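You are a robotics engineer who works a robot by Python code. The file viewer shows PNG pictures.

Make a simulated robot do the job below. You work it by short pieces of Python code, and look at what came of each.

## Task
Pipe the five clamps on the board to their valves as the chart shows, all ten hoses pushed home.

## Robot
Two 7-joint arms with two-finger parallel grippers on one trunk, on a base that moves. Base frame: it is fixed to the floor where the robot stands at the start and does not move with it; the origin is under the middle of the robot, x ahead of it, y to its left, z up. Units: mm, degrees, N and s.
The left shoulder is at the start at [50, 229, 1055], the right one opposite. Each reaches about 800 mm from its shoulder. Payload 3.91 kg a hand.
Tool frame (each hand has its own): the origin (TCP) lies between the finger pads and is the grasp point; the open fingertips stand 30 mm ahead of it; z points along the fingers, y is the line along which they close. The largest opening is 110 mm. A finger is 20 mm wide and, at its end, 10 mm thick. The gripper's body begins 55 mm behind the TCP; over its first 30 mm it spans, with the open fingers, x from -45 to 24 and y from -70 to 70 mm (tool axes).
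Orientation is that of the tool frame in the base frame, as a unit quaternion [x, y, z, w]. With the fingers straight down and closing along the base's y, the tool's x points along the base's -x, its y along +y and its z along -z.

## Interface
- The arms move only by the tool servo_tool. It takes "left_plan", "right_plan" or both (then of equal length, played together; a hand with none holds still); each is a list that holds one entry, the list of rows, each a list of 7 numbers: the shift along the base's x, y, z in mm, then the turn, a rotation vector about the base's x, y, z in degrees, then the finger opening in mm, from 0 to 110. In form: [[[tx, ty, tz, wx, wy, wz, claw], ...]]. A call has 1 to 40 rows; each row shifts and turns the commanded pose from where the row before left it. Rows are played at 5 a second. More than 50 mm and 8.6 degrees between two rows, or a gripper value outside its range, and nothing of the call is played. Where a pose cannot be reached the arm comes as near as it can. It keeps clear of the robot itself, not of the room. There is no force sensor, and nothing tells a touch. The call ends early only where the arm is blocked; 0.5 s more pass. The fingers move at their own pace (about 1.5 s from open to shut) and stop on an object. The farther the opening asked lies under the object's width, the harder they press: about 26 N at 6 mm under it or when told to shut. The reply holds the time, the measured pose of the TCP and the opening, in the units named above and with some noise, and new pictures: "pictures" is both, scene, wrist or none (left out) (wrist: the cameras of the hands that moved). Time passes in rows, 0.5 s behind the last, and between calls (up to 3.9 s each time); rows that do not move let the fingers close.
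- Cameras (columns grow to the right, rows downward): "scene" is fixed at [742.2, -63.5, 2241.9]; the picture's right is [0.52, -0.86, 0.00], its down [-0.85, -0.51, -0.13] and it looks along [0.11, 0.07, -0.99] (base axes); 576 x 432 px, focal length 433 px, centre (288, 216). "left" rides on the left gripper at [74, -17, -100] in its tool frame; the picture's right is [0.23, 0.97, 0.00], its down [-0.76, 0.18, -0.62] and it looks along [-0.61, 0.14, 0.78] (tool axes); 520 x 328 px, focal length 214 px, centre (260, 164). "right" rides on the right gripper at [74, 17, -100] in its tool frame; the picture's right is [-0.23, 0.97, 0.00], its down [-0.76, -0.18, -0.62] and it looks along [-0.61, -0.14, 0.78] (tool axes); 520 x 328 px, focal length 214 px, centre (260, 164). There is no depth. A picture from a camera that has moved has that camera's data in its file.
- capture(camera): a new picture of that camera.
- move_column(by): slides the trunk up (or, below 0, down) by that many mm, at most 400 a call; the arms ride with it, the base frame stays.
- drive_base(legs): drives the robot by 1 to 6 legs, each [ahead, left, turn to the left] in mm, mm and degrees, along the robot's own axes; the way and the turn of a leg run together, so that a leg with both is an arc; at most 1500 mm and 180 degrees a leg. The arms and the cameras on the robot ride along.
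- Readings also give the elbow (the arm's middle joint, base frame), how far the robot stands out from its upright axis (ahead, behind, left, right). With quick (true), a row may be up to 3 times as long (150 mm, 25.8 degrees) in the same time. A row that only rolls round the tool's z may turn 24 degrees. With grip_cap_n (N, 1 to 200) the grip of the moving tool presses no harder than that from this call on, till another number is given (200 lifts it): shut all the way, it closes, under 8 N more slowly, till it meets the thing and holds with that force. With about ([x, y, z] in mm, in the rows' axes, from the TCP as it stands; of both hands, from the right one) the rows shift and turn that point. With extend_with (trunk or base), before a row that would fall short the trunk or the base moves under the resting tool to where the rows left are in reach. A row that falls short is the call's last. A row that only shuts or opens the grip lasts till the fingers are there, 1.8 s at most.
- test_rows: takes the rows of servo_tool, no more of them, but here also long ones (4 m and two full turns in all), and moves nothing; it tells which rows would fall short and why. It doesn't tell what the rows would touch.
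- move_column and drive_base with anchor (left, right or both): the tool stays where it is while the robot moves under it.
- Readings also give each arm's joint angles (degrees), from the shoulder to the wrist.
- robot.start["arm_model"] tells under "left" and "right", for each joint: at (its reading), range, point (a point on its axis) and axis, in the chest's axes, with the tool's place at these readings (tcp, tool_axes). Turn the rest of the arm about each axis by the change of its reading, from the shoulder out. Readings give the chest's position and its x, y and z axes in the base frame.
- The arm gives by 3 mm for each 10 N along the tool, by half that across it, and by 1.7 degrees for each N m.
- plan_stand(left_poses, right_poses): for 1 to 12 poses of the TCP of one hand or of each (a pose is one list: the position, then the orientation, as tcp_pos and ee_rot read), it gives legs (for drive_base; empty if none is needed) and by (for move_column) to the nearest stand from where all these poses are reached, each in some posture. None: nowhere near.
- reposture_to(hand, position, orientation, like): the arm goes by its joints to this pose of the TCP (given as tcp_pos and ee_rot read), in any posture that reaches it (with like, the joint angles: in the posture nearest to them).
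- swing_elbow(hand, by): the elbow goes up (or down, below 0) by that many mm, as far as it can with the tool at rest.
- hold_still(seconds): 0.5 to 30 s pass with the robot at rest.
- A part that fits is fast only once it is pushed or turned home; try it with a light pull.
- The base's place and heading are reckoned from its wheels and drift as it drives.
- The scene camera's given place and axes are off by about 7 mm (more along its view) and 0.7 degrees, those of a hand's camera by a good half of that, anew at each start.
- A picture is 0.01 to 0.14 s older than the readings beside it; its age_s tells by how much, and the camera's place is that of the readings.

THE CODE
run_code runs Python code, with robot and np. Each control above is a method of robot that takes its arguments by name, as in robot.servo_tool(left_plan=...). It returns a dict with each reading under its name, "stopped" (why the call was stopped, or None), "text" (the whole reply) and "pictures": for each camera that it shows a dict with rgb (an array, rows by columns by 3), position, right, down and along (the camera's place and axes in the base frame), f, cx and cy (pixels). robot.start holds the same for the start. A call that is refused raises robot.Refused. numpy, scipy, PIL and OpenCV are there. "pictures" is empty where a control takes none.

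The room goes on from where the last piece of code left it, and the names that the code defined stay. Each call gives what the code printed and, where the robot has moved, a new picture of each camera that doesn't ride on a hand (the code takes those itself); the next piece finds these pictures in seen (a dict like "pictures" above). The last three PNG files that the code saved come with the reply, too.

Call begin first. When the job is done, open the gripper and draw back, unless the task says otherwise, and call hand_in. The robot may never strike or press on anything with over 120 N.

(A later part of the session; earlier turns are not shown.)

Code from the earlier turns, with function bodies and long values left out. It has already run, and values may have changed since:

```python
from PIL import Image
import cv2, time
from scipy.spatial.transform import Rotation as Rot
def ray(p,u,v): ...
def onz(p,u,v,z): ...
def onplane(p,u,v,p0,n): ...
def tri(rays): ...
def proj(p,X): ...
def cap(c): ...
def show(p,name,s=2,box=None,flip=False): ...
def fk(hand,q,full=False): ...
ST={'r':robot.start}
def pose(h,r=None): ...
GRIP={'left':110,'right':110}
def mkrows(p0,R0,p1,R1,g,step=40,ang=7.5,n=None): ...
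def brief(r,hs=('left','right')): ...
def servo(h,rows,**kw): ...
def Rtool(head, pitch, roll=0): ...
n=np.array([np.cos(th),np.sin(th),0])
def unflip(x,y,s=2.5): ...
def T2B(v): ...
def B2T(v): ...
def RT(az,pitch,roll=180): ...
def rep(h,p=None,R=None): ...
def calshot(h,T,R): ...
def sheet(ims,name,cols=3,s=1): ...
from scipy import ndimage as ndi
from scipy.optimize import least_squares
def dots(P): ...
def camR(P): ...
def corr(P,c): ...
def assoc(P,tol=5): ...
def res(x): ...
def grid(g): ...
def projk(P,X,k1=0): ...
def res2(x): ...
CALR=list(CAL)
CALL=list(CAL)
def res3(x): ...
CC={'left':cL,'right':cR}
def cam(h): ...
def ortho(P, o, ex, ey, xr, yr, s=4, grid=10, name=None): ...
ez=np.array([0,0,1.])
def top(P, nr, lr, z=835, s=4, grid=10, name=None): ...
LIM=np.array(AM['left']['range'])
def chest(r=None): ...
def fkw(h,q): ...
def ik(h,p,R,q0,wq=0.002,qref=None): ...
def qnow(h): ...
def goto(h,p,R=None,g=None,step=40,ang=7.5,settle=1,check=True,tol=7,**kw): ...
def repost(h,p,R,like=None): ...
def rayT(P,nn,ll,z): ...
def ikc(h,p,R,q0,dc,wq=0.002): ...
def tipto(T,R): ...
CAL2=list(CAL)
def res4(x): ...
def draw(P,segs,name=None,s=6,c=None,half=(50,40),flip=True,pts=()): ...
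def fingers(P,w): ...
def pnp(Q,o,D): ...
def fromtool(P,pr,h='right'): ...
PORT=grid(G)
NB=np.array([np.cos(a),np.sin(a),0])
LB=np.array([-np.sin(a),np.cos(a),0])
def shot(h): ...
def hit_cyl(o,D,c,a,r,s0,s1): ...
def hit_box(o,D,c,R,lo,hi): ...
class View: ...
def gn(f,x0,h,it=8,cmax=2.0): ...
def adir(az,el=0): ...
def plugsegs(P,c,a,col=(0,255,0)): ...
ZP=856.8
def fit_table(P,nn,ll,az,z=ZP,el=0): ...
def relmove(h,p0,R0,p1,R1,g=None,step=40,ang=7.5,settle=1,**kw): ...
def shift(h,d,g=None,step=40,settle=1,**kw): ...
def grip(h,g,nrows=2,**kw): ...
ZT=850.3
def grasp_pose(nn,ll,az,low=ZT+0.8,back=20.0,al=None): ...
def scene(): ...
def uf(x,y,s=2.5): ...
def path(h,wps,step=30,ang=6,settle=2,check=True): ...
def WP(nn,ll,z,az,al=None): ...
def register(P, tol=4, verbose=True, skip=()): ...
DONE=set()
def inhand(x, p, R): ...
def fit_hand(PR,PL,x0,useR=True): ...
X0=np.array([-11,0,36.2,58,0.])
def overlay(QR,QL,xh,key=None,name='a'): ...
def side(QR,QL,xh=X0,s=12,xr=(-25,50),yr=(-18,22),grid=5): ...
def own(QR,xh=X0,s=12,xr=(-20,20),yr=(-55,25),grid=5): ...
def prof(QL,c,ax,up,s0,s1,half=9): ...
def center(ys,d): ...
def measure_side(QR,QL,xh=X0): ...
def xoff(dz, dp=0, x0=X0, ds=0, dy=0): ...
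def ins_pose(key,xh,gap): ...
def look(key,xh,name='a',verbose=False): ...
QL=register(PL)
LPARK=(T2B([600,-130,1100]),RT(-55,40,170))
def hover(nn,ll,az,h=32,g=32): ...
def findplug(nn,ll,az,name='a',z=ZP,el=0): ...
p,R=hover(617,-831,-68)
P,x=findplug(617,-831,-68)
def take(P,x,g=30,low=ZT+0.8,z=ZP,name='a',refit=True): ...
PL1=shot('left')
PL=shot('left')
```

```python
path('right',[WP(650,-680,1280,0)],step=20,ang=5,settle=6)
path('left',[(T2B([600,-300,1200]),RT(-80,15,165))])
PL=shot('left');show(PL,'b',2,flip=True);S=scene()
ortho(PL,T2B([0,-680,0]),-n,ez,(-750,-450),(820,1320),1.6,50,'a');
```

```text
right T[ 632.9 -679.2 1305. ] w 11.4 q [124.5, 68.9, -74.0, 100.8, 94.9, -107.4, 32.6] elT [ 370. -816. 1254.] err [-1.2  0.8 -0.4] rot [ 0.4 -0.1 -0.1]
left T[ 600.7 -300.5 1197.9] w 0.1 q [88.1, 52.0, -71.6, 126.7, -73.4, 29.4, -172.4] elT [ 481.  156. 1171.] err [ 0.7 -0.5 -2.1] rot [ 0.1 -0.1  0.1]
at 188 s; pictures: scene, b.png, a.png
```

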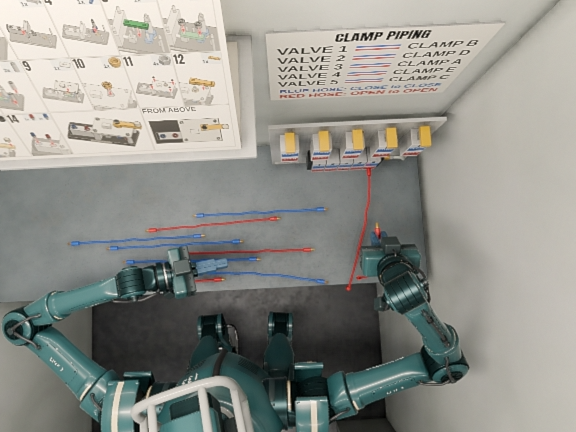

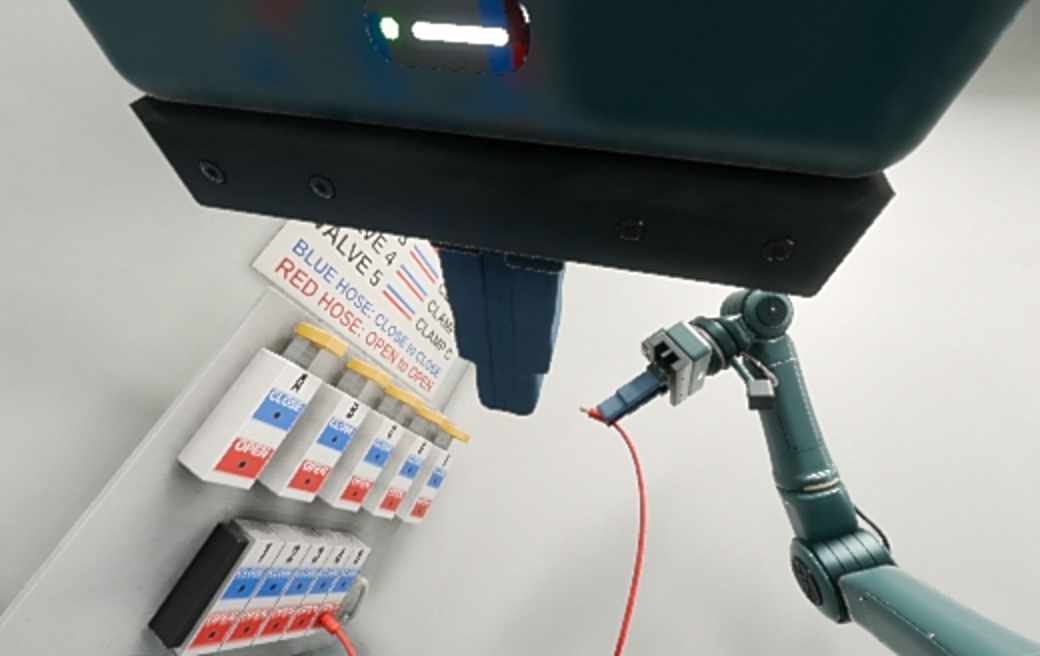

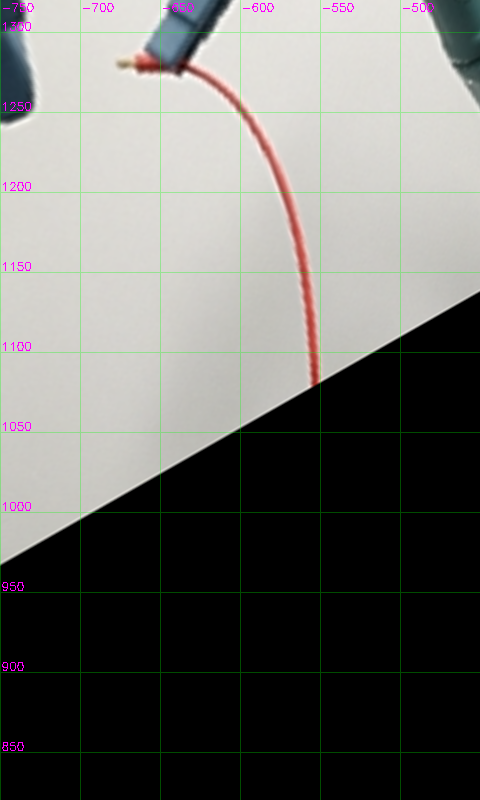

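```python
def tail_px(S,guess,col,rad=14):
    u,v=guess;I=S['rgb'].astype(float);m=(I[...,0]-I[...,2]>50) if col=='r' else (I[...,2]-I[...,0]>45)
    return m
print(B2T(onz(S,361.5,278.5,925)))
print(B2T(onz(S,349.5,288.5,840)))
path('right',[WP(600,-628,1270,0)],step=15,settle=6)
S=scene();top(S,(440,700),(-800,-500),915,3,20,'a');
```

```text
[ 542.56 -704.93  925.  ]
[ 511.06 -678.74  840.  ]
right T[ 585.7 -626.4 1294.3] w 11.4 q [127.9, 69.2, -73.3, 113.3, 101.5, -109.4, 45.5] elT [ 363. -816. 1258.] err [ 1.6  1.6 -1.1] rot [-0.3  0.2  0.4]
at 191 s; pictures: scene, a.png
```

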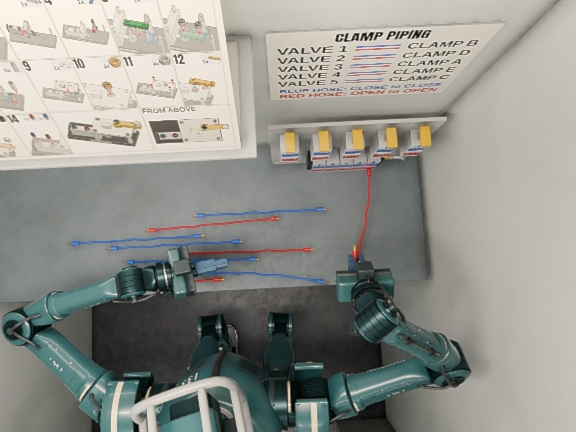

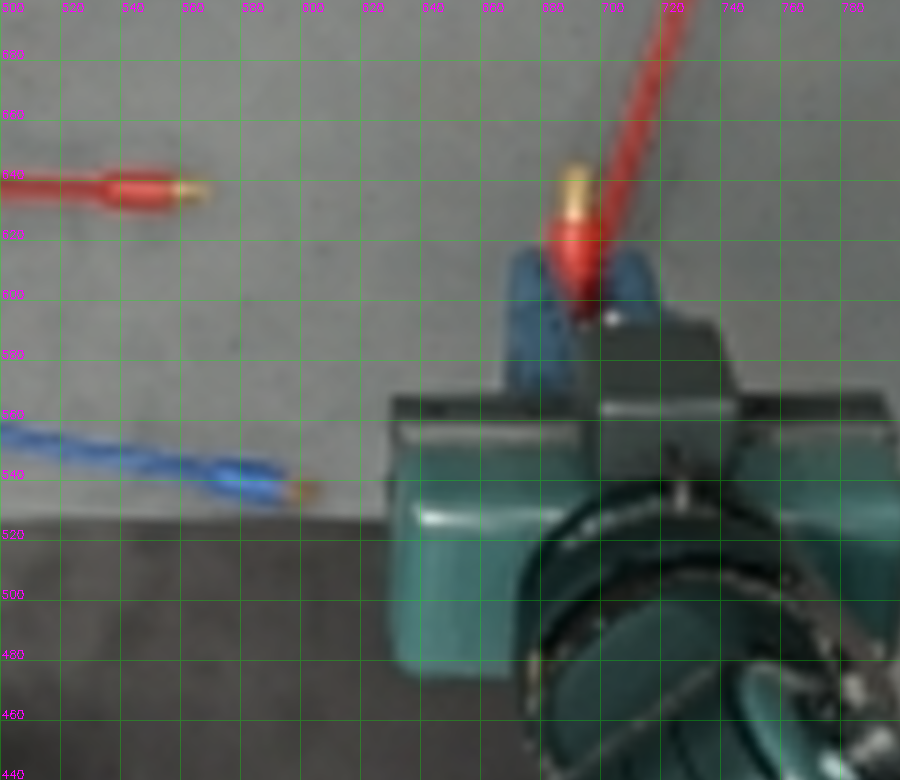

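```python
def lview(key):
    T=B2T(PORT[key]);ll=max(T[1]+165,-585)
    return T2B([785,ll,T[2]+80]),RT(-68,22,165)
def standoff(key,gap=42,xh=X0): return ins_pose(key,xh,gap)
def lay(key,l0,az=0):
    T=B2T(PORT[key])
    path('right',[WP(600,l0,1150,az),WP(720,l0+(T[1]-l0)*0.2,1085,az),WP(790,l0+(T[1]-l0)*0.7,T[2]+60,az*0.5),standoff(key)],step=25)
def leftin(key):
    p,R=lview(key);T=B2T(p)
    path('left',[(T2B([700,T[1]+130,T[2]+40]),RT(-68,28,168)),(p,R)],step=40)
def inspect(x0=X0,name='b'):
    robot.hold_still(seconds=0.5)
    PL=shot('left');PR=shot('right');QL=register(PL);QR=register(PR)
    im,_=side(QR,QL,x0,10);print('side (stem, hose):',measure_side(QR,QL,x0))
    c,a=inhand(x0,QR['tp'],QR['tR'])
    i1=draw(QR,plugsegs(QR,c,a),None,8,c=proj(QR,c-a*10),half=(25,25))
    Image.fromarray(np.hstack([i1,im])).save(name+'.png')
    return QR,QL
path('right',[WP(600,-620,1270,0)],step=10)
lay('3r',-620)
leftin('3r')
QR,QL=inspect();show(QL,'a',2,flip=True)
```

```text
right T[ 585.  -621.1 1296.1] w 11.4 q [128.2, 68.4, -73.0, 113.4, 102.0, -109.5, 47.4] elT [ 368. -814. 1263.] err [ 0.9 -1.1  0.7] rot [ 0.3  0.  -0.1]
right T[ 799.9 -663.1  950.3] w 11.4 q [87.5, 61.0, -97.3, 91.4, 69.3, -54.0, 37.3] elT [ 429. -792. 1160.] err [ 0.7 -0.6  1.5] rot [-0.4  0.3 -0.1]
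Traceback (most recent call last):
  File "code52", line 22, in <module>
    leftin('3r')
    ~~~~~~^^^^^^
  File "code52", line 11, in leftin
    path('left',[(T2B([700,T[1]+130,T[2]+40]),RT(-68,28,168)),(p,R)],step=40)
    ~~~~^^^^^^^^^^^^^^^^^^^^^^^^^^^^^^^^^^^^^^^^^^^^^^^^^^^^^^^^^^^^^^^^^^^^^
  File "code36", line 10, in path
    if 'every row is in reach' not in t: raise RuntimeError(t)
                                         ^^^^^^^^^^^^^^^^^^^^^
RuntimeError: left hand would fall short: row 10 (row 10: joint 7 at its end (1 is at the shoulder); short by 6.0 mm and 0.0 degrees; another posture of the arm reaches the last pose; with extend_with the robot looks for a place from which the rows are in reach)
at 199 s; pictures: scene
```

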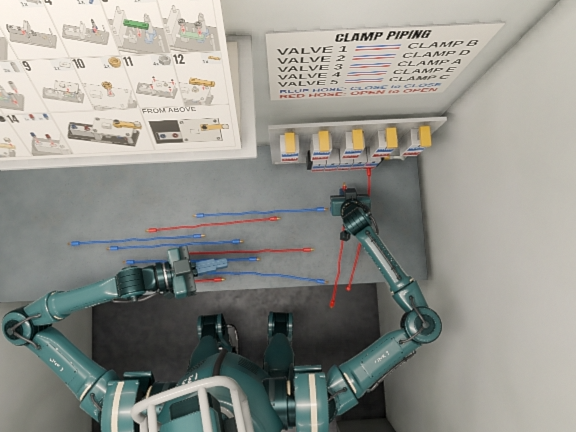

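```python
def lview(key):
    T=B2T(PORT[key]);ll=max(T[1]+165,-560)
    return T2B([785,ll,T[2]+62]),RT(-72,30,170)
def iksoft(h,p,R,q0):
    mid=LIM.mean(1);half=(LIM[:,1]-LIM[:,0])/2
    def f(q):
        T,Rt,P,A=fkw(h,q)
        return np.r_[T-p,np.degrees(Rot.from_matrix(Rt@R.T).as_rotvec())*3,((q-mid)/half)**4*0.3,(q-q0)*0.001]
    s=least_squares(f,np.clip(q0,LIM[:,0]+1,LIM[:,1]-1),bounds=(LIM[:,0],LIM[:,1]));return s.x,np.linalg.norm(s.fun[:6])
for k in ['4r','5b','3r','1b','Ar','Cr','Eb']:
    p,R=lview(k)
    for q0 in ([90,10,-80,80,90,-30,10],[90,10,-100,80,-110,25,-130]):
        q,e=iksoft('left',p,R,np.array(q0,float));print(k,q.round(0),round(e,1),B2T(fkw('left',q)[2][3]).round(0))
```

```text
4r [ 74.  -6. -81.  54.  92. -31. -14.] 0.0 [ 567. -130. 1092.]
4r [  84.   -5. -100.   61.  -90.   19. -172.] 15.9 [ 577. -122. 1138.]
5b [ 80. -11. -82.  50.  95. -33. -12.] 0.0 [ 569. -153. 1122.]
5b [  87.   -8.  -95.   57.  -90.   24. -172.] 16.1 [ 575. -141. 1151.]
3r [ 73.   1. -79.  63.  89. -33. -12.] 0.0 [ 569.  -89. 1082.]
3r [  85.    3. -101.   68.  -90.   18. -172.] 14.4 [ 581.  -83. 1143.]
1b [ 73.  15. -73.  78.  88. -40. -10.] 0.0 [ 565.  -14. 1086.]
1b [ 113.    4. -136.   78. -136.  -17.  -96.] 0.0 [ 564.  -67. 1278.]
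Ar [ 79.  26. -62.  85.  96. -54. -10.] 0.0 [ 555.   45. 1124.]
Ar [  88.   31.  -76.   93.  -90.   43. -172.] 26.5 [ 550.   64. 1166.]
Cr [ 89.   1. -76.  65.  94. -43.  -3.] 0.0 [ 583.  -88. 1169.]
Cr [  92.    3.  -81.   70.  -90.   38. -172.] 13.1 [ 583.  -79. 1184.]
Eb [ 98. -12. -78.  46. 104. -44.  -8.] 0.0 [ 567. -162. 1215.]
Eb [  96.  -10.  -78.   55.  -90.   42. -172.] 17.9 [ 572. -148. 1209.]
at 199 s; pictures: none, as the robot has not moved
```

```python
LPARK=(T2B([640,-150,1120]),RT(-60,35,170))
q,e=iksoft('left',*LPARK,np.array([80,40,-70,110,90,-50,0.]));print(q,e)
path('left',[(T2B([620,-200,1180]),RT(-70,20,160))])
repost('left',*LPARK,q)
def leftin(key):
    p,R=lview(key);T=B2T(p)
    path('left',[(T2B([720,T[1]+110,T[2]+40]),R),(p,R)],step=40)
leftin('3r')
QR,QL=inspect();show(QL,'a',2,flip=True)
```

```text
[ 72.13  71.68 -57.47 128.42  99.17 -50.7    5.52] 0.0002692609973238229
left T[ 618.7 -200.4 1183.4] w 0.1 q [71.1, 67.0, -52.6, 129.2, -70.6, 40.9, -172.3] elT [ 409.  204. 1144.] err [-1.3 -0.4  3.4] rot [0.1 0.  0. ]
left T[ 639.3 -150.3 1118.8] w 0.1 q [67.5, 71.4, -54.2, 128.8, 97.5, -50.5, 5.4] elT [ 384.  215. 1149.] err [-0.7 -0.3 -1.2] rot [-0.2 -0.2  0.1]
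left T[ 785.3 -496.9  986.9] w 0.1 q [67.1, -0.4, -70.5, 62.3, 80.9, -38.3, -13.4] elT [ 561.  -98. 1067.] err [ 0.3 -0.2  1. ] rot [ 0.5  0.3 -0. ]
reg ['1r', '1b', '2r', '3r', '4r'] [ 0.61  0.07 -0.16] [0.03 0.01 0.07] rms px 0.08
reg ['1r', '2r'] [ 0.02  0.54 -0.33] [-0.01  0.01  0.02] rms px 0.05
side (stem, hose): ((3.5000000000000195, 6.2), (3.157474282033945e-14, 8.0))
at 208 s; pictures: scene, b.png, a.png
```

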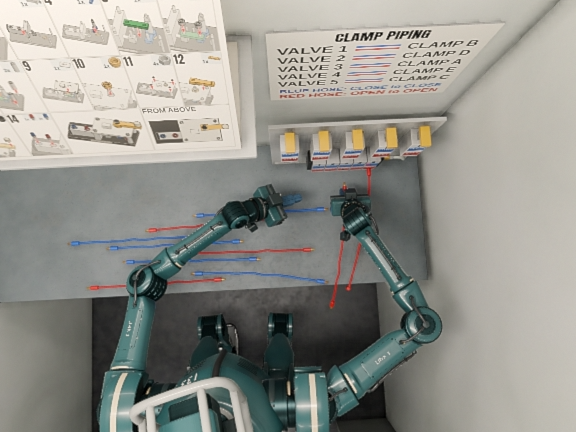

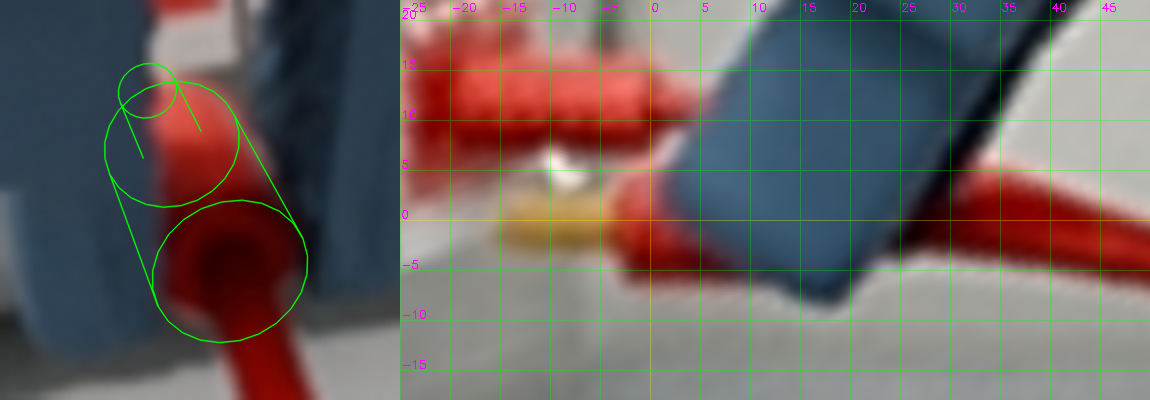

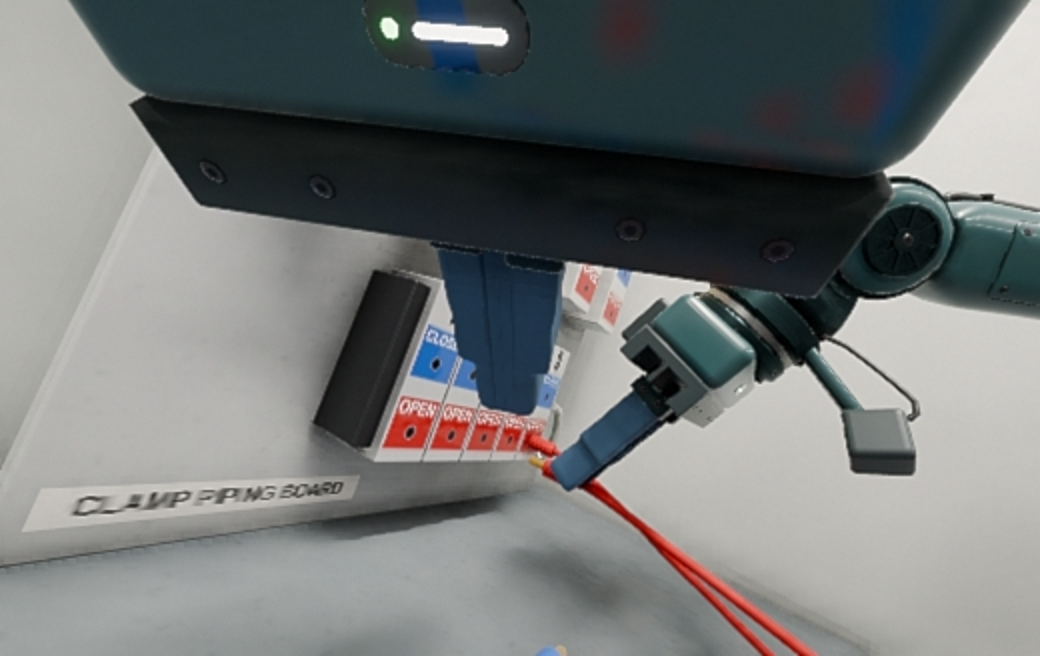

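```python
def align(key,xh,QR,gap=4,name='a'):
    p,R=ins_pose(key,xh,gap)
    relmove('right',QR['tp'],QR['tR'],p,R,step=12,settle=2)
    QR,QL,d=look(key,xh,name)
    if np.hypot(d@LB,d[2])>0.7:
        shift('right',-LB*(d@LB)-ez*d[2],settle=2);QR,QL,d=look(key,xh,name)
    return QR,d
def push(key,xh,d,name='b',adj=(0,0)):
    dep=d@NB
    shift('right',-LB*(d@LB-adj[0])-ez*(d[2]-adj[1])+NB*(-1.5-dep),step=3,settle=1)
    shift('right',NB*6,step=2)
    QR,QL,d=look(key,xh,name)
    if d@NB<2.5:
        shift('right',-NB*9,step=3);print('NOT ENTERED, backed off');return False
    rows=[[*(NB*2-ez*0.35),0,0,0,0]]*6+[[*(NB*1.25-ez*0.15),0,0,0,0]]*2+[[0,0,0,0,0,0,0]]*2
    r=servo('right',[[float(a) for a in w] for w in rows])
    if r['stopped']: print('STOPPED',r['stopped'])
    QR,QL,d=look(key,xh,name)
    return d
def release(key,xh,back=6.5,up=2.2,name='a',pull=True,g=24):
    shift('right',-NB*back+ez*up,step=3)
    QR,QL,d=look(key,xh,None)
    if pull:
        shift('right',-NB*3+ez*0.6,step=2);QR,QL,d=look(key,xh,None);shift('right',NB*3-ez*0.6,step=3)
    grip('right',g,2)
    shift('right',-QR['tR'][:,2]*40,step=15)
    DONE.add(key)
    PL=shot('left');PR=shot('right');QL=register(PL,verbose=False);QR=register(PR,verbose=False)
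    i2=ortho(QL,PORT[key],-NB,ez,(-15,60),(-18,18),8,5)
    i1=draw(QR,plugsegs(QR,PORT[key],NB),None,6,half=(24,24))
    Image.fromarray(np.hstack([i1,i2])).save(name+'.png')
xh=xoff(-0.3,ds=1.5)
QR,d=align('3r',xh,QR)
d=push('3r',xh,d)
```

```text
3r tip rel port: depth -5.0 left 1.6 up 0.2 axis yaw 0.2 pitch 0.1
3r tip rel port: depth -3.6 left -0.7 up -0.7 axis yaw 0.2 pitch 0.2
3r tip rel port: depth 3.3 left -0.2 up -0.1 axis yaw 0.2 pitch 0.0
3r tip rel port: depth 14.0 left -0.5 up -1.5 axis yaw 0.1 pitch -0.5
at 214 s; pictures: scene, a.png, b.png
```

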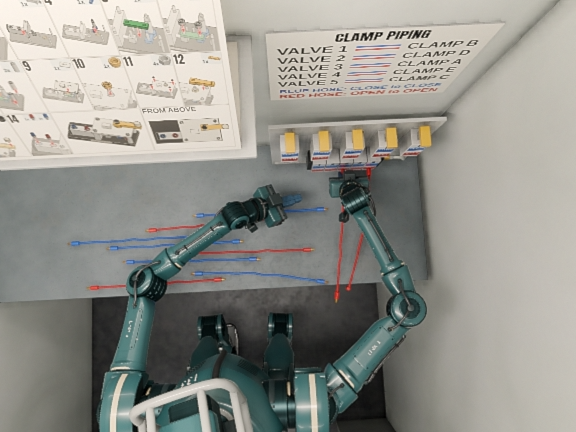

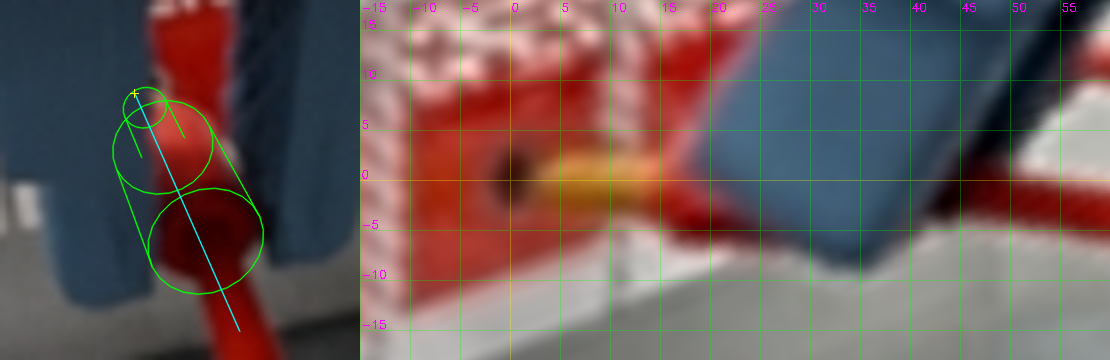

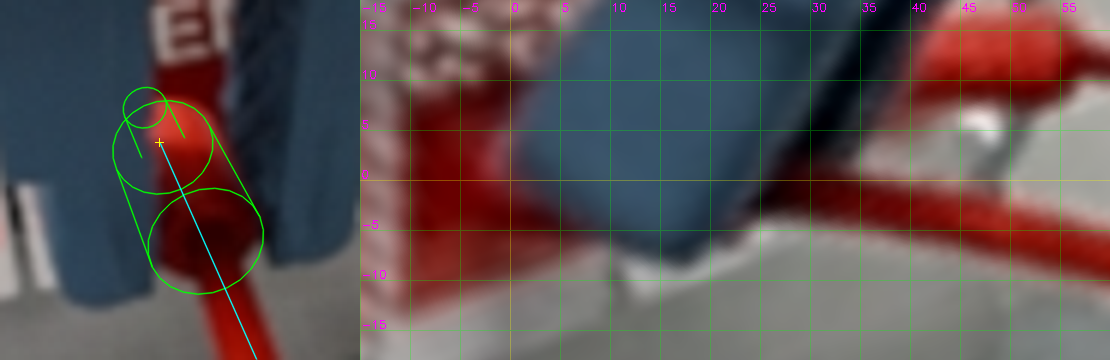

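```python
release('3r',xh,back=5.5,up=2.2)
path('right',[WP(760,-700,1050,0),WP(740,-720,1100,0)])
path('left',[(T2B([700,-400,1060]),RT(-72,30,170)),(T2B([560,-400,990]),RT(-85,35,170))])
PL=shot('left');show(PL,'b',2.5,flip=True)
```

```text
3r tip rel port: depth 13.4 left -0.7 up -1.2 axis yaw 0.1 pitch -0.3
3r tip rel port: depth 13.0 left -0.8 up -0.7 axis yaw -0.0 pitch 0.1
right T[ 722.3 -718.7 1124. ] w 23.7 q [101.5, 76.2, -83.0, 102.1, 82.5, -78.1, 26.1] elT [ 354. -828. 1197.] err [-1.8  1.3 -1.4] rot [ 0.1 -0.2 -0.2]
left T[ 563.9 -399.5  989.6] w 0.1 q [60.5, 27.3, -75.8, 121.2, 63.5, -47.7, 14.4] elT [ 523.   50. 1039.] err [ 3.9  0.5 -0.4] rot [-0.2  0.1 -0.1]
at 223 s; pictures: scene, a.png, b.png
```

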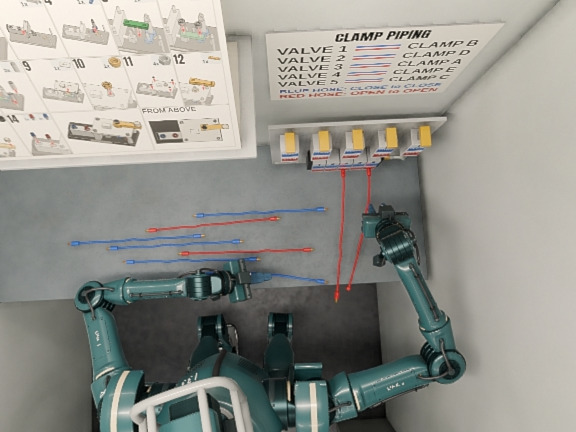

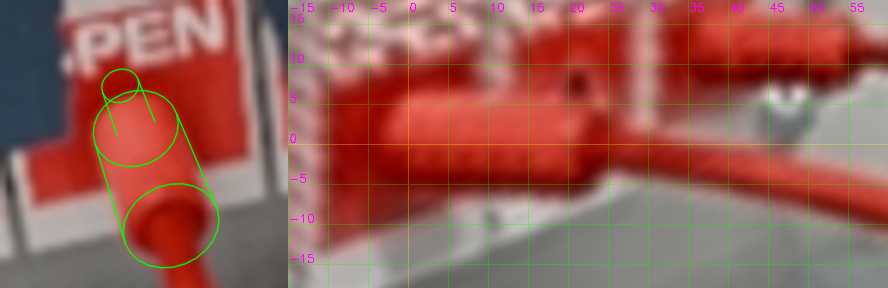

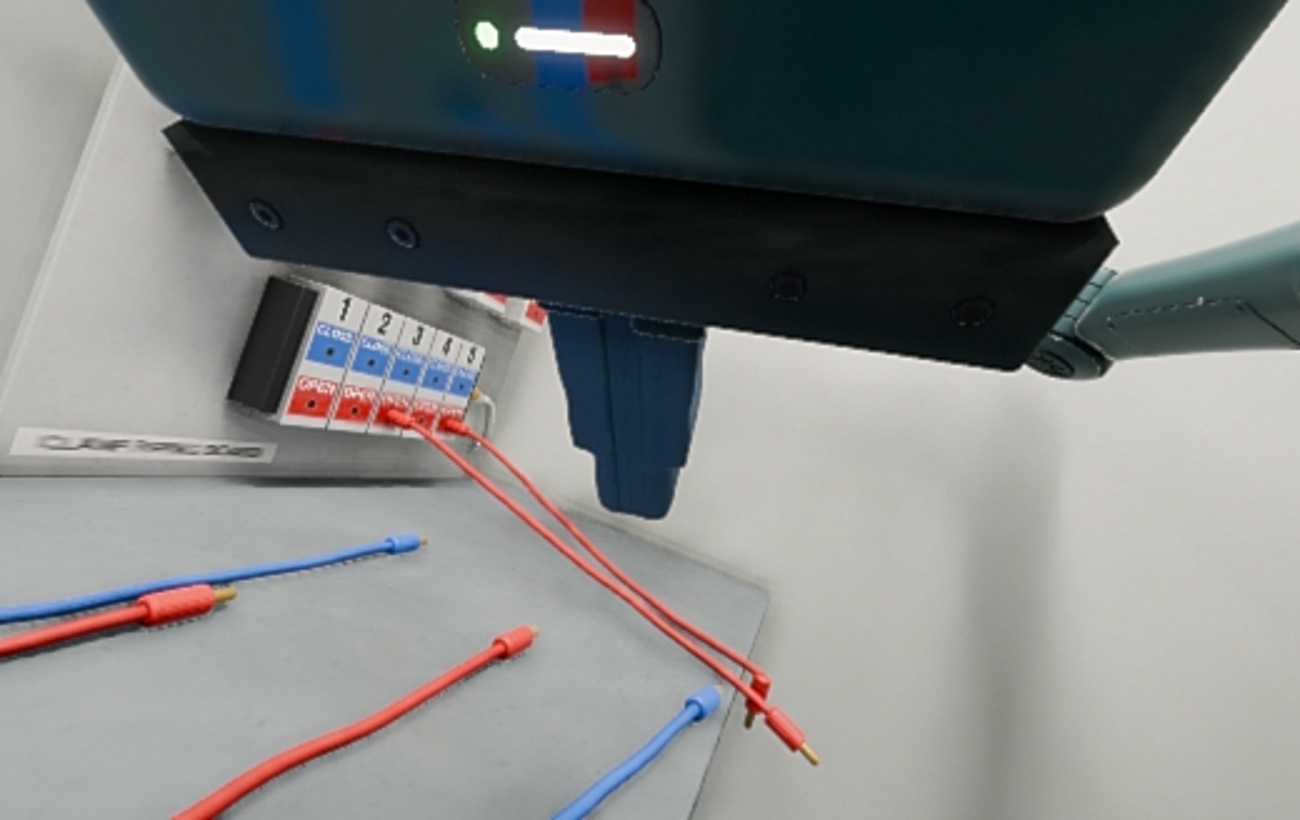

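```python
path('left',[(T2B([520,-560,930]),RT(-90,50,170))])
PL=shot('left');show(PL,'b',2.5,flip=True)
ortho(PL,T2B([0,-680,0]),-n,ez,(-600,-440),(790,890),6,10,'a');
```

```text
left T[ 517.7 -561.8  931.4] w 0.1 q [64.0, -8.8, -86.1, 92.3, 57.6, -59.2, 20.1] elT [ 545. -143. 1044.] err [-2.3 -1.8  1.4] rot [ 0.4 -0.2 -0. ]
at 224 s; pictures: scene, b.png, a.png
```

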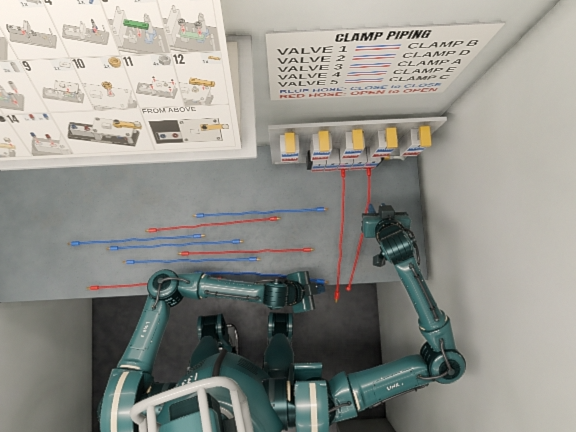

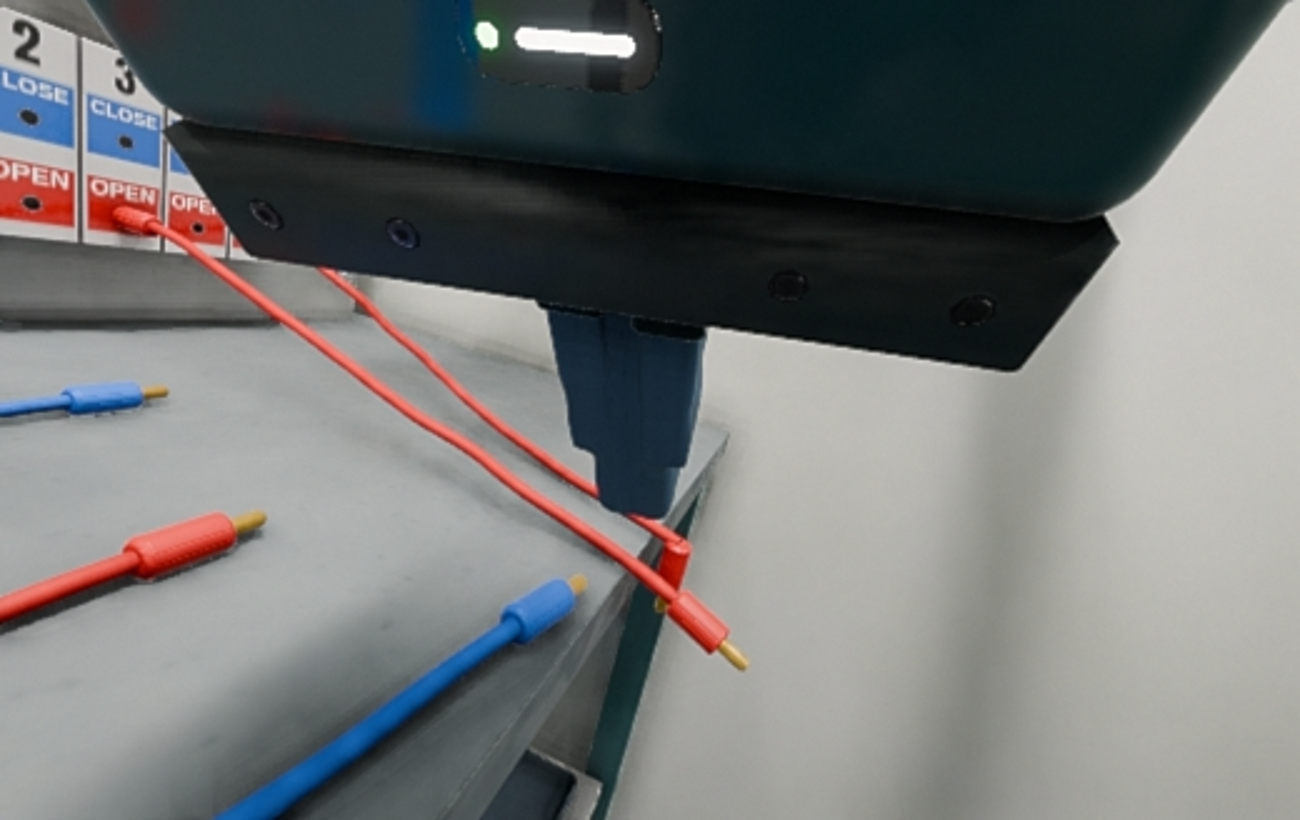

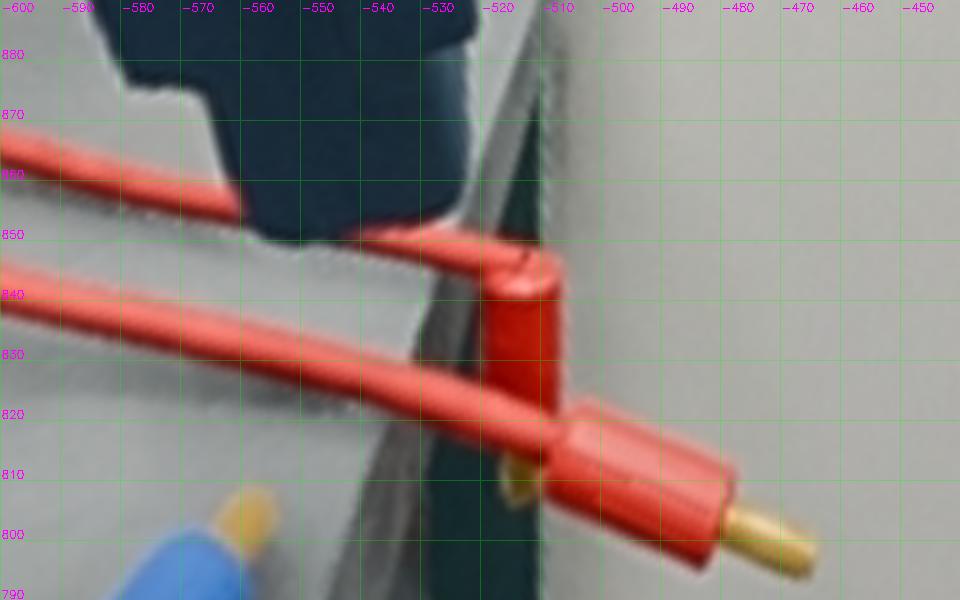

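```python
path('left',[(T2B([560,-400,1020]),RT(-80,35,170)),LPARK],step=45)
path('right',[WP(620,-700,960,0,70),WP(570,-690,900,-8,70)])
P=shot('right');top(P,(500,660),(-780,-580),854,4,10,'a');
```

```text
left T[ 639.3 -146.3 1119.8] w 0.1 q [64.9, 71.2, -50.4, 128.6, 98.2, -52.1, 4.6] elT [ 384.  212. 1138.] err [-0.7  3.7 -0.2] rot [-0.1 -0.2 -0.1]
right T[ 560.  -686.9  929.8] w 23.7 q [80.1, 96.2, -95.9, 133.3, 64.0, -64.4, 50.4] elT [ 250. -840. 1171.] err [0.1 1.6 1.6] rot [-0.2 -0.   0.3]
at 230 s; pictures: scene, a.png
```

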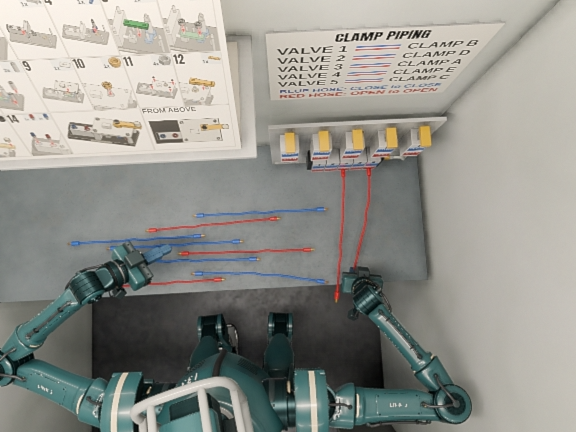

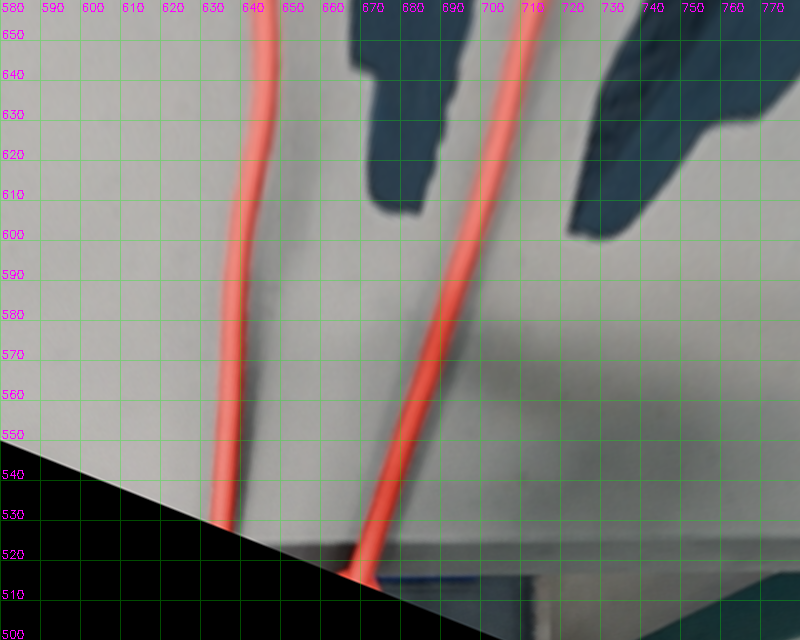

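```python
path('right',[WP(565,-687,855.8,-8,70)],step=12)
path('right',[WP(565,-805,855.8,8,70)],step=10,ang=2)
path('right',[WP(570,-797,900,8,70),WP(600,-760,980,0,65)],step=20)
S=scene();top(S,(440,940),(-940,-140),857,1.4,50,'a');
```

```text
right T[ 555.  -686.6  884.2] w 23.7 q [74.4, 93.9, -100.8, 131.2, 55.3, -57.1, 56.0] elT [ 267. -842. 1172.] err [ 0.2 -1.   0.2] rot [ 0.3 -0.1 -0.2]
right T[ 553.9 -805.6  884.1] w 23.7 q [71.9, 102.9, -96.9, 111.7, 83.7, -45.8, 1.8] elT [ 217. -840. 1188.] err [-0.9  0.8  0.1] rot [-0.1  0.2 -0.2]
right T[ 585.9 -759.5 1007.7] w 23.7 q [79.4, 102.8, -79.6, 122.1, 83.6, -65.4, 20.7] elT [ 219. -838. 1183.] err [-1.4  0.5  0.5] rot [0.2 0.2 0.4]
at 236 s; pictures: scene, a.png
```

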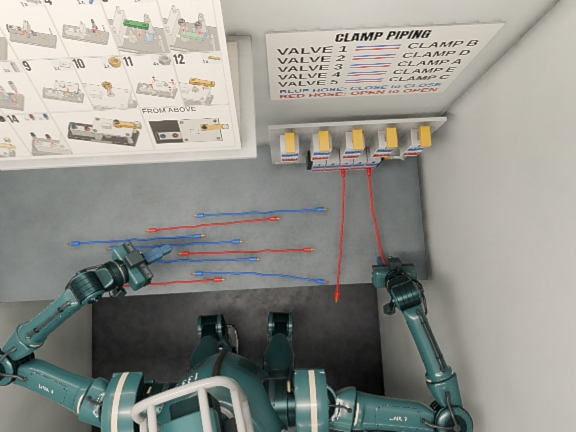

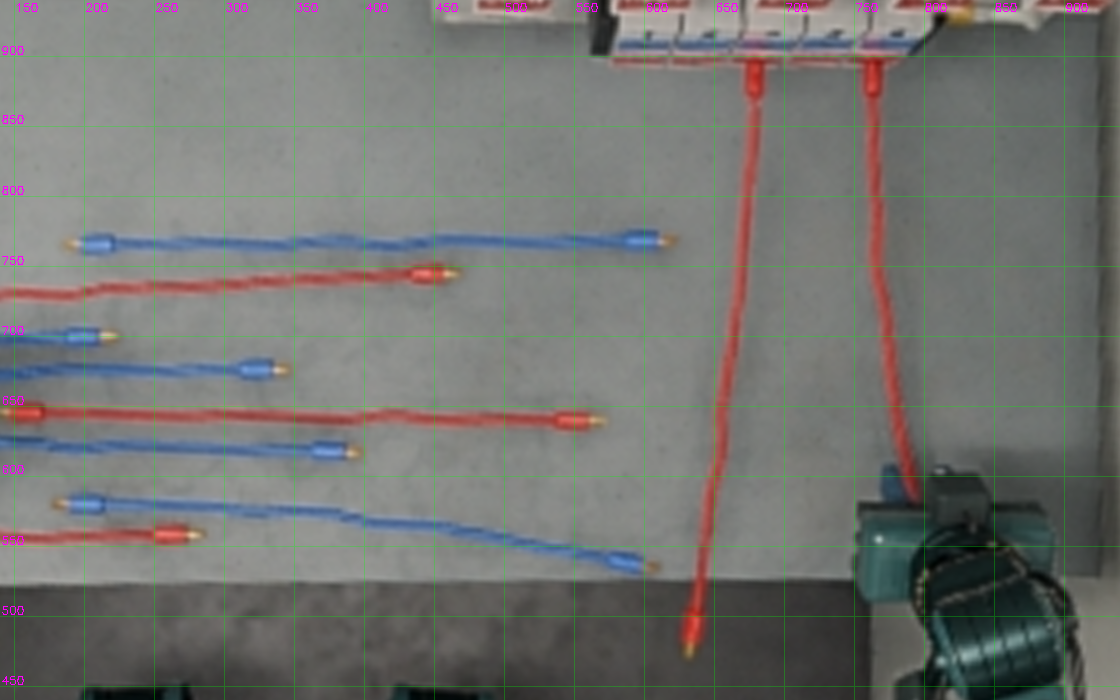

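```python
def gohover(nn,ll,az,via=None):
    p,R=hover(nn,ll,az);T=B2T(p)
    w=[] if via is None else list(via)
    path('right',w+[(p+[0,0,90],R),(p,R)],step=40,ang=8)
    return findplug(nn,ll,az)
P,x=gohover(641,-561,-91,[WP(640,-660,1000,-45)])
```

```text
right T[ 641.  -520.   912.3] w 31.4 q [95.2, 30.8, -114.8, 104.6, 80.4, -98.5, 164.8] elT [ 542. -677. 1191.] err [-0.8 -1.4 -1.5] rot [-0.1  0.2 -0.4]
plug [ 641.73 -551.66  -90.67] cost 0.2
at 240 s; pictures: scene, a.png
```

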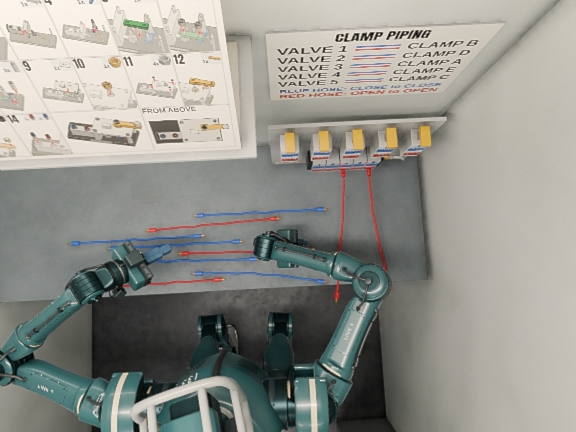

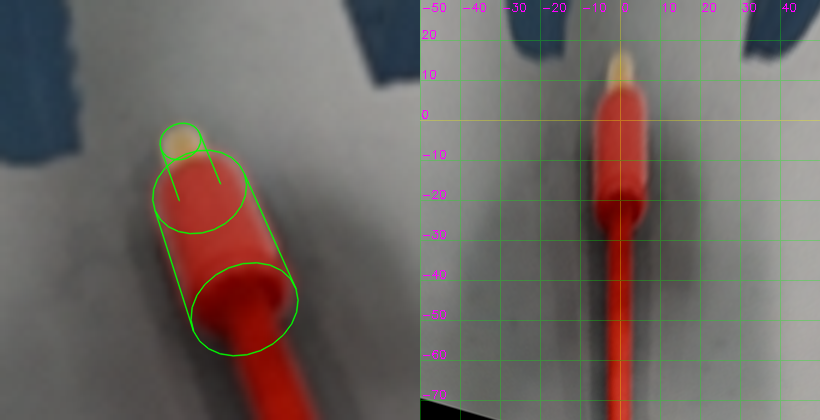

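```python
take(P,x,name='b')
def liftoff(x,az1=None):
    nn,ll,az=x
    sg=np.sign(az)
    path('right',[WP(nn,ll,1000,az*0.92,54),WP(nn+5,min(ll,-540)-10,1130,az*0.8,45),WP(nn+10,min(ll,-560)-30,1275,az*0.65,40)],step=22)
def tailcheck(name='a'):
    path('right',[WP(650,-770,1280,0)],step=22,ang=6,settle=8)
    S=scene();top(S,(470,700),(-900,-650),925,2.5,20,name)
liftoff(x);tailcheck()
```

```text
refit [ 641.07 -550.99  -90.52] 0.22
at grasp err [1.22 0.04 0.15]
width 11.6
right T[ 643.5 -523.8  922. ] w 11.6 q [95.5, 32.0, -113.5, 105.2, 80.1, -99.8, 163.3] elT [ 540. -685. 1189.]
right T[ 638.7 -569.  1296.2] w 11.6 q [153.2, 34.2, -119.4, 107.8, 93.6, -110.0, 109.6] elT [ 392. -693. 1408.] err [-1.2  1.3  1.9] rot [-0.1 -0.4 -0.1]
right T[ 636.2 -770.  1304.7] w 11.6 q [151.5, 73.8, -107.8, 89.2, 98.2, -100.8, 14.5] elT [ 318. -826. 1262.] err [ 2.1  0.  -0.7] rot [-0.1  0.1  0. ]
at 252 s; pictures: scene, b.png, a.png
```

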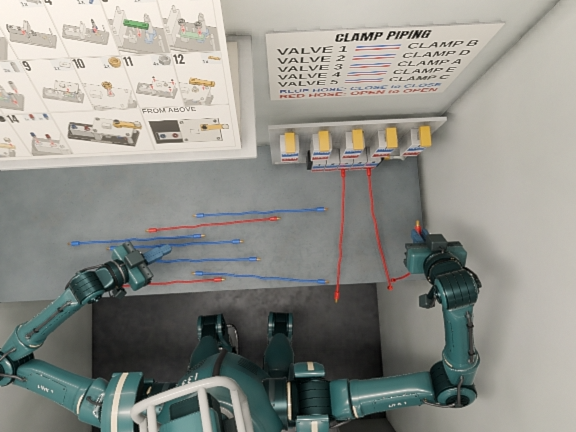

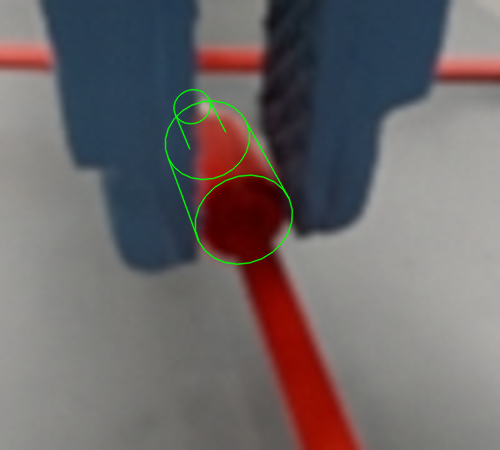

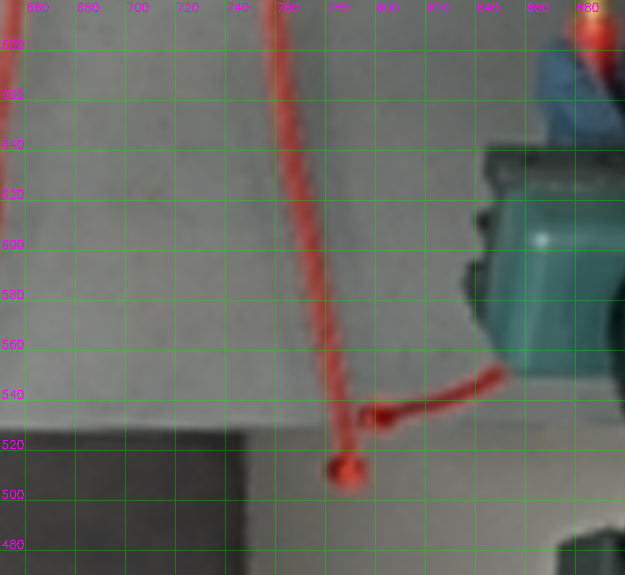

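```python
def scene():
    S=cap('scene');S=dict(S);S['position']=S['position']+T2B([-14,-11,0]);return S
def laydown(key,l0):
    path('right',[WP(605,l0,1270,0)],step=14,settle=6)
    lay(key,l0)
    leftin(key)
    return inspect()
QR,QL=laydown('4r',-690)
```

```text
right T[ 587.1 -690.4 1295.6] w 11.6 q [153.2, 76.0, -102.9, 107.9, 102.9, -104.2, 32.3] elT [ 309. -828. 1257.] err [-2.  -0.4  0.2] rot [-0.1  0.1  0. ]
right T[ 801.8 -702.9  948.5] w 11.6 q [104.1, 60.5, -121.7, 87.0, 80.9, -42.2, 32.1] elT [ 430. -795. 1204.] err [ 2.2 -0.4 -0.3] rot [ 0.  -0.2 -0. ]
left T[ 785.7 -539.7  986.4] w 0.1 q [67.7, -9.2, -68.6, 52.0, 80.6, -37.7, -16.7] elT [ 553. -141. 1068.] err [ 0.7 -3.   0.5] rot [-0.2  0.2 -0.2]
reg ['1r', '1b', '2r', '2b', '4r'] [ 1.57  0.2  -0.44] [0.12 0.02 0.08] rms px 0.16
reg ['1r', '2r'] [ 0.15  0.16 -0.5 ] [-0.04  0.01 -0.01] rms px 0.09
side (stem, hose): ((-2.9999999999999574, 3.6), (-2.5999999999999592, 6.0))
at 265 s; pictures: scene, b.png
```

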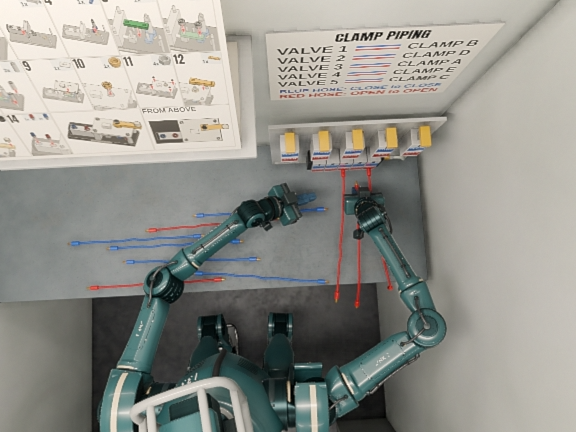

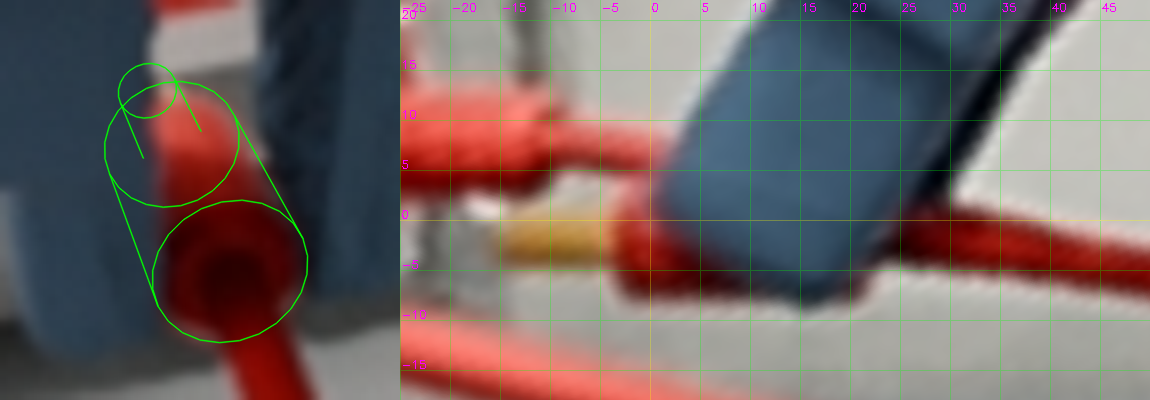

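```python
O3=PORT['3r'].copy()
def gmask(h,w):
    # pixels of own gripper (True = blocked)
    m=np.zeros((328,520),np.uint8)
    if h=='right': poly=[(1300,0),(1300,120),(1215,125),(1110,270),(245,410),(120,400),(105,245),(0,90),(0,0)]
    else: poly=[(1300,0),(1300,60),(1190,270),(1130,410),(980,410),(245,285),(140,125),(60,0)]
    cv2.fillPoly(m,[np.array([[520-x/2.5,328-y/2.5] for x,y in poly]).round().astype(np.int32)],1)
    Q=corr(fromtool({'f':213.9,'cx':260.,'cy':164.},(np.zeros(3),np.eye(3)),h),CC[h])
    for sg in (1,-1):
        for (t,z0,z1) in ((12,-50,32),(22,-50,5)):
            X=np.array([[x,sg*y,z] for x in(-12,12) for y in (w/2-1,w/2+t+2) for z in (z0,z1)],float)
            cv2.fillConvexPoly(m,cv2.convexHull(proj(Q,X).round().astype(np.int32)),1)
    return cv2.dilate(m,np.ones((5,5),np.uint8))>0
TX=(-200,200);TY=(-30,250);TS=2
def faceimg(P,arr=None):
    Q=P if arr is None else dict(P,rgb=arr)
    return ortho(Q,O3,-LB,ez,TX,TY,TS,0)
stack=[]
for CS,w in ((CAL2,60),(CALR,110),(CALL,110)):
    for h,P,pr in CS:
        Q=corr(P,CC[h]);Dg=PORT if CS is CAL2 else grid(np.r_[882.35,-662.61,924.18,0.71,40,84,42,150,198,0,0])
        sv=PORT;PORT=Dg;o=assoc(Q,4);PORT=sv
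        if len(o)<6: continue
        s=least_squares(lambda v:np.r_[(proj(corr(Q,v),[PORT[k] for k in o])-np.array(list(o.values()))).ravel()/0.15,v[:3]/2,v[3:]/0.3],np.zeros(6),loss='soft_l1');Q=corr(Q,s.x)
        im=faceimg(Q).astype(float);ok=faceimg(Q,np.repeat((~gmask(h,w)).astype(np.uint8)[...,None]*255,3,2))[...,0]>250
        xs=np.arange(TX[0],TX[1],1/TS);ys=np.arange(TY[1],TY[0],-1/TS);X=O3-xs[None,:,None]*LB+ys[:,None,None]*ez-Q['position']
        rs=np.linalg.norm(X,axis=2)**2/np.abs(X@NB)/214
        g=np.log(im[...,1]+25);okf=ok.astype(float);g=g-ndi.gaussian_filter(g*okf,10)/(ndi.gaussian_filter(okf,10)+1e-6)
        stack.append((g,okf/rs**4))
Wt=sum(w for g,w in stack);TEM=sum(g*w for g,w in stack)/(Wt+1e-9)
xs=np.arange(TX[0],TX[1],1/TS)+0.25;ys=np.arange(TY[1],TY[0],-1/TS)-0.25;XX,YY=np.meshgrid(xs,ys)
FACE=((np.abs(XX)<97)&(YY>-15)&(YY<82))|(np.any([np.abs(XX-84*i)<19.5 for i in range(-2,3)],0)&(YY>133)&(YY<236))
Image.fromarray(np.clip(128+TEM*110,0,255).astype(np.uint8)//(2-FACE.astype(np.uint8))).resize((1200,840)).save('a.png');print(len(stack))
```

```text
23
at 265 s; pictures: a.png
```

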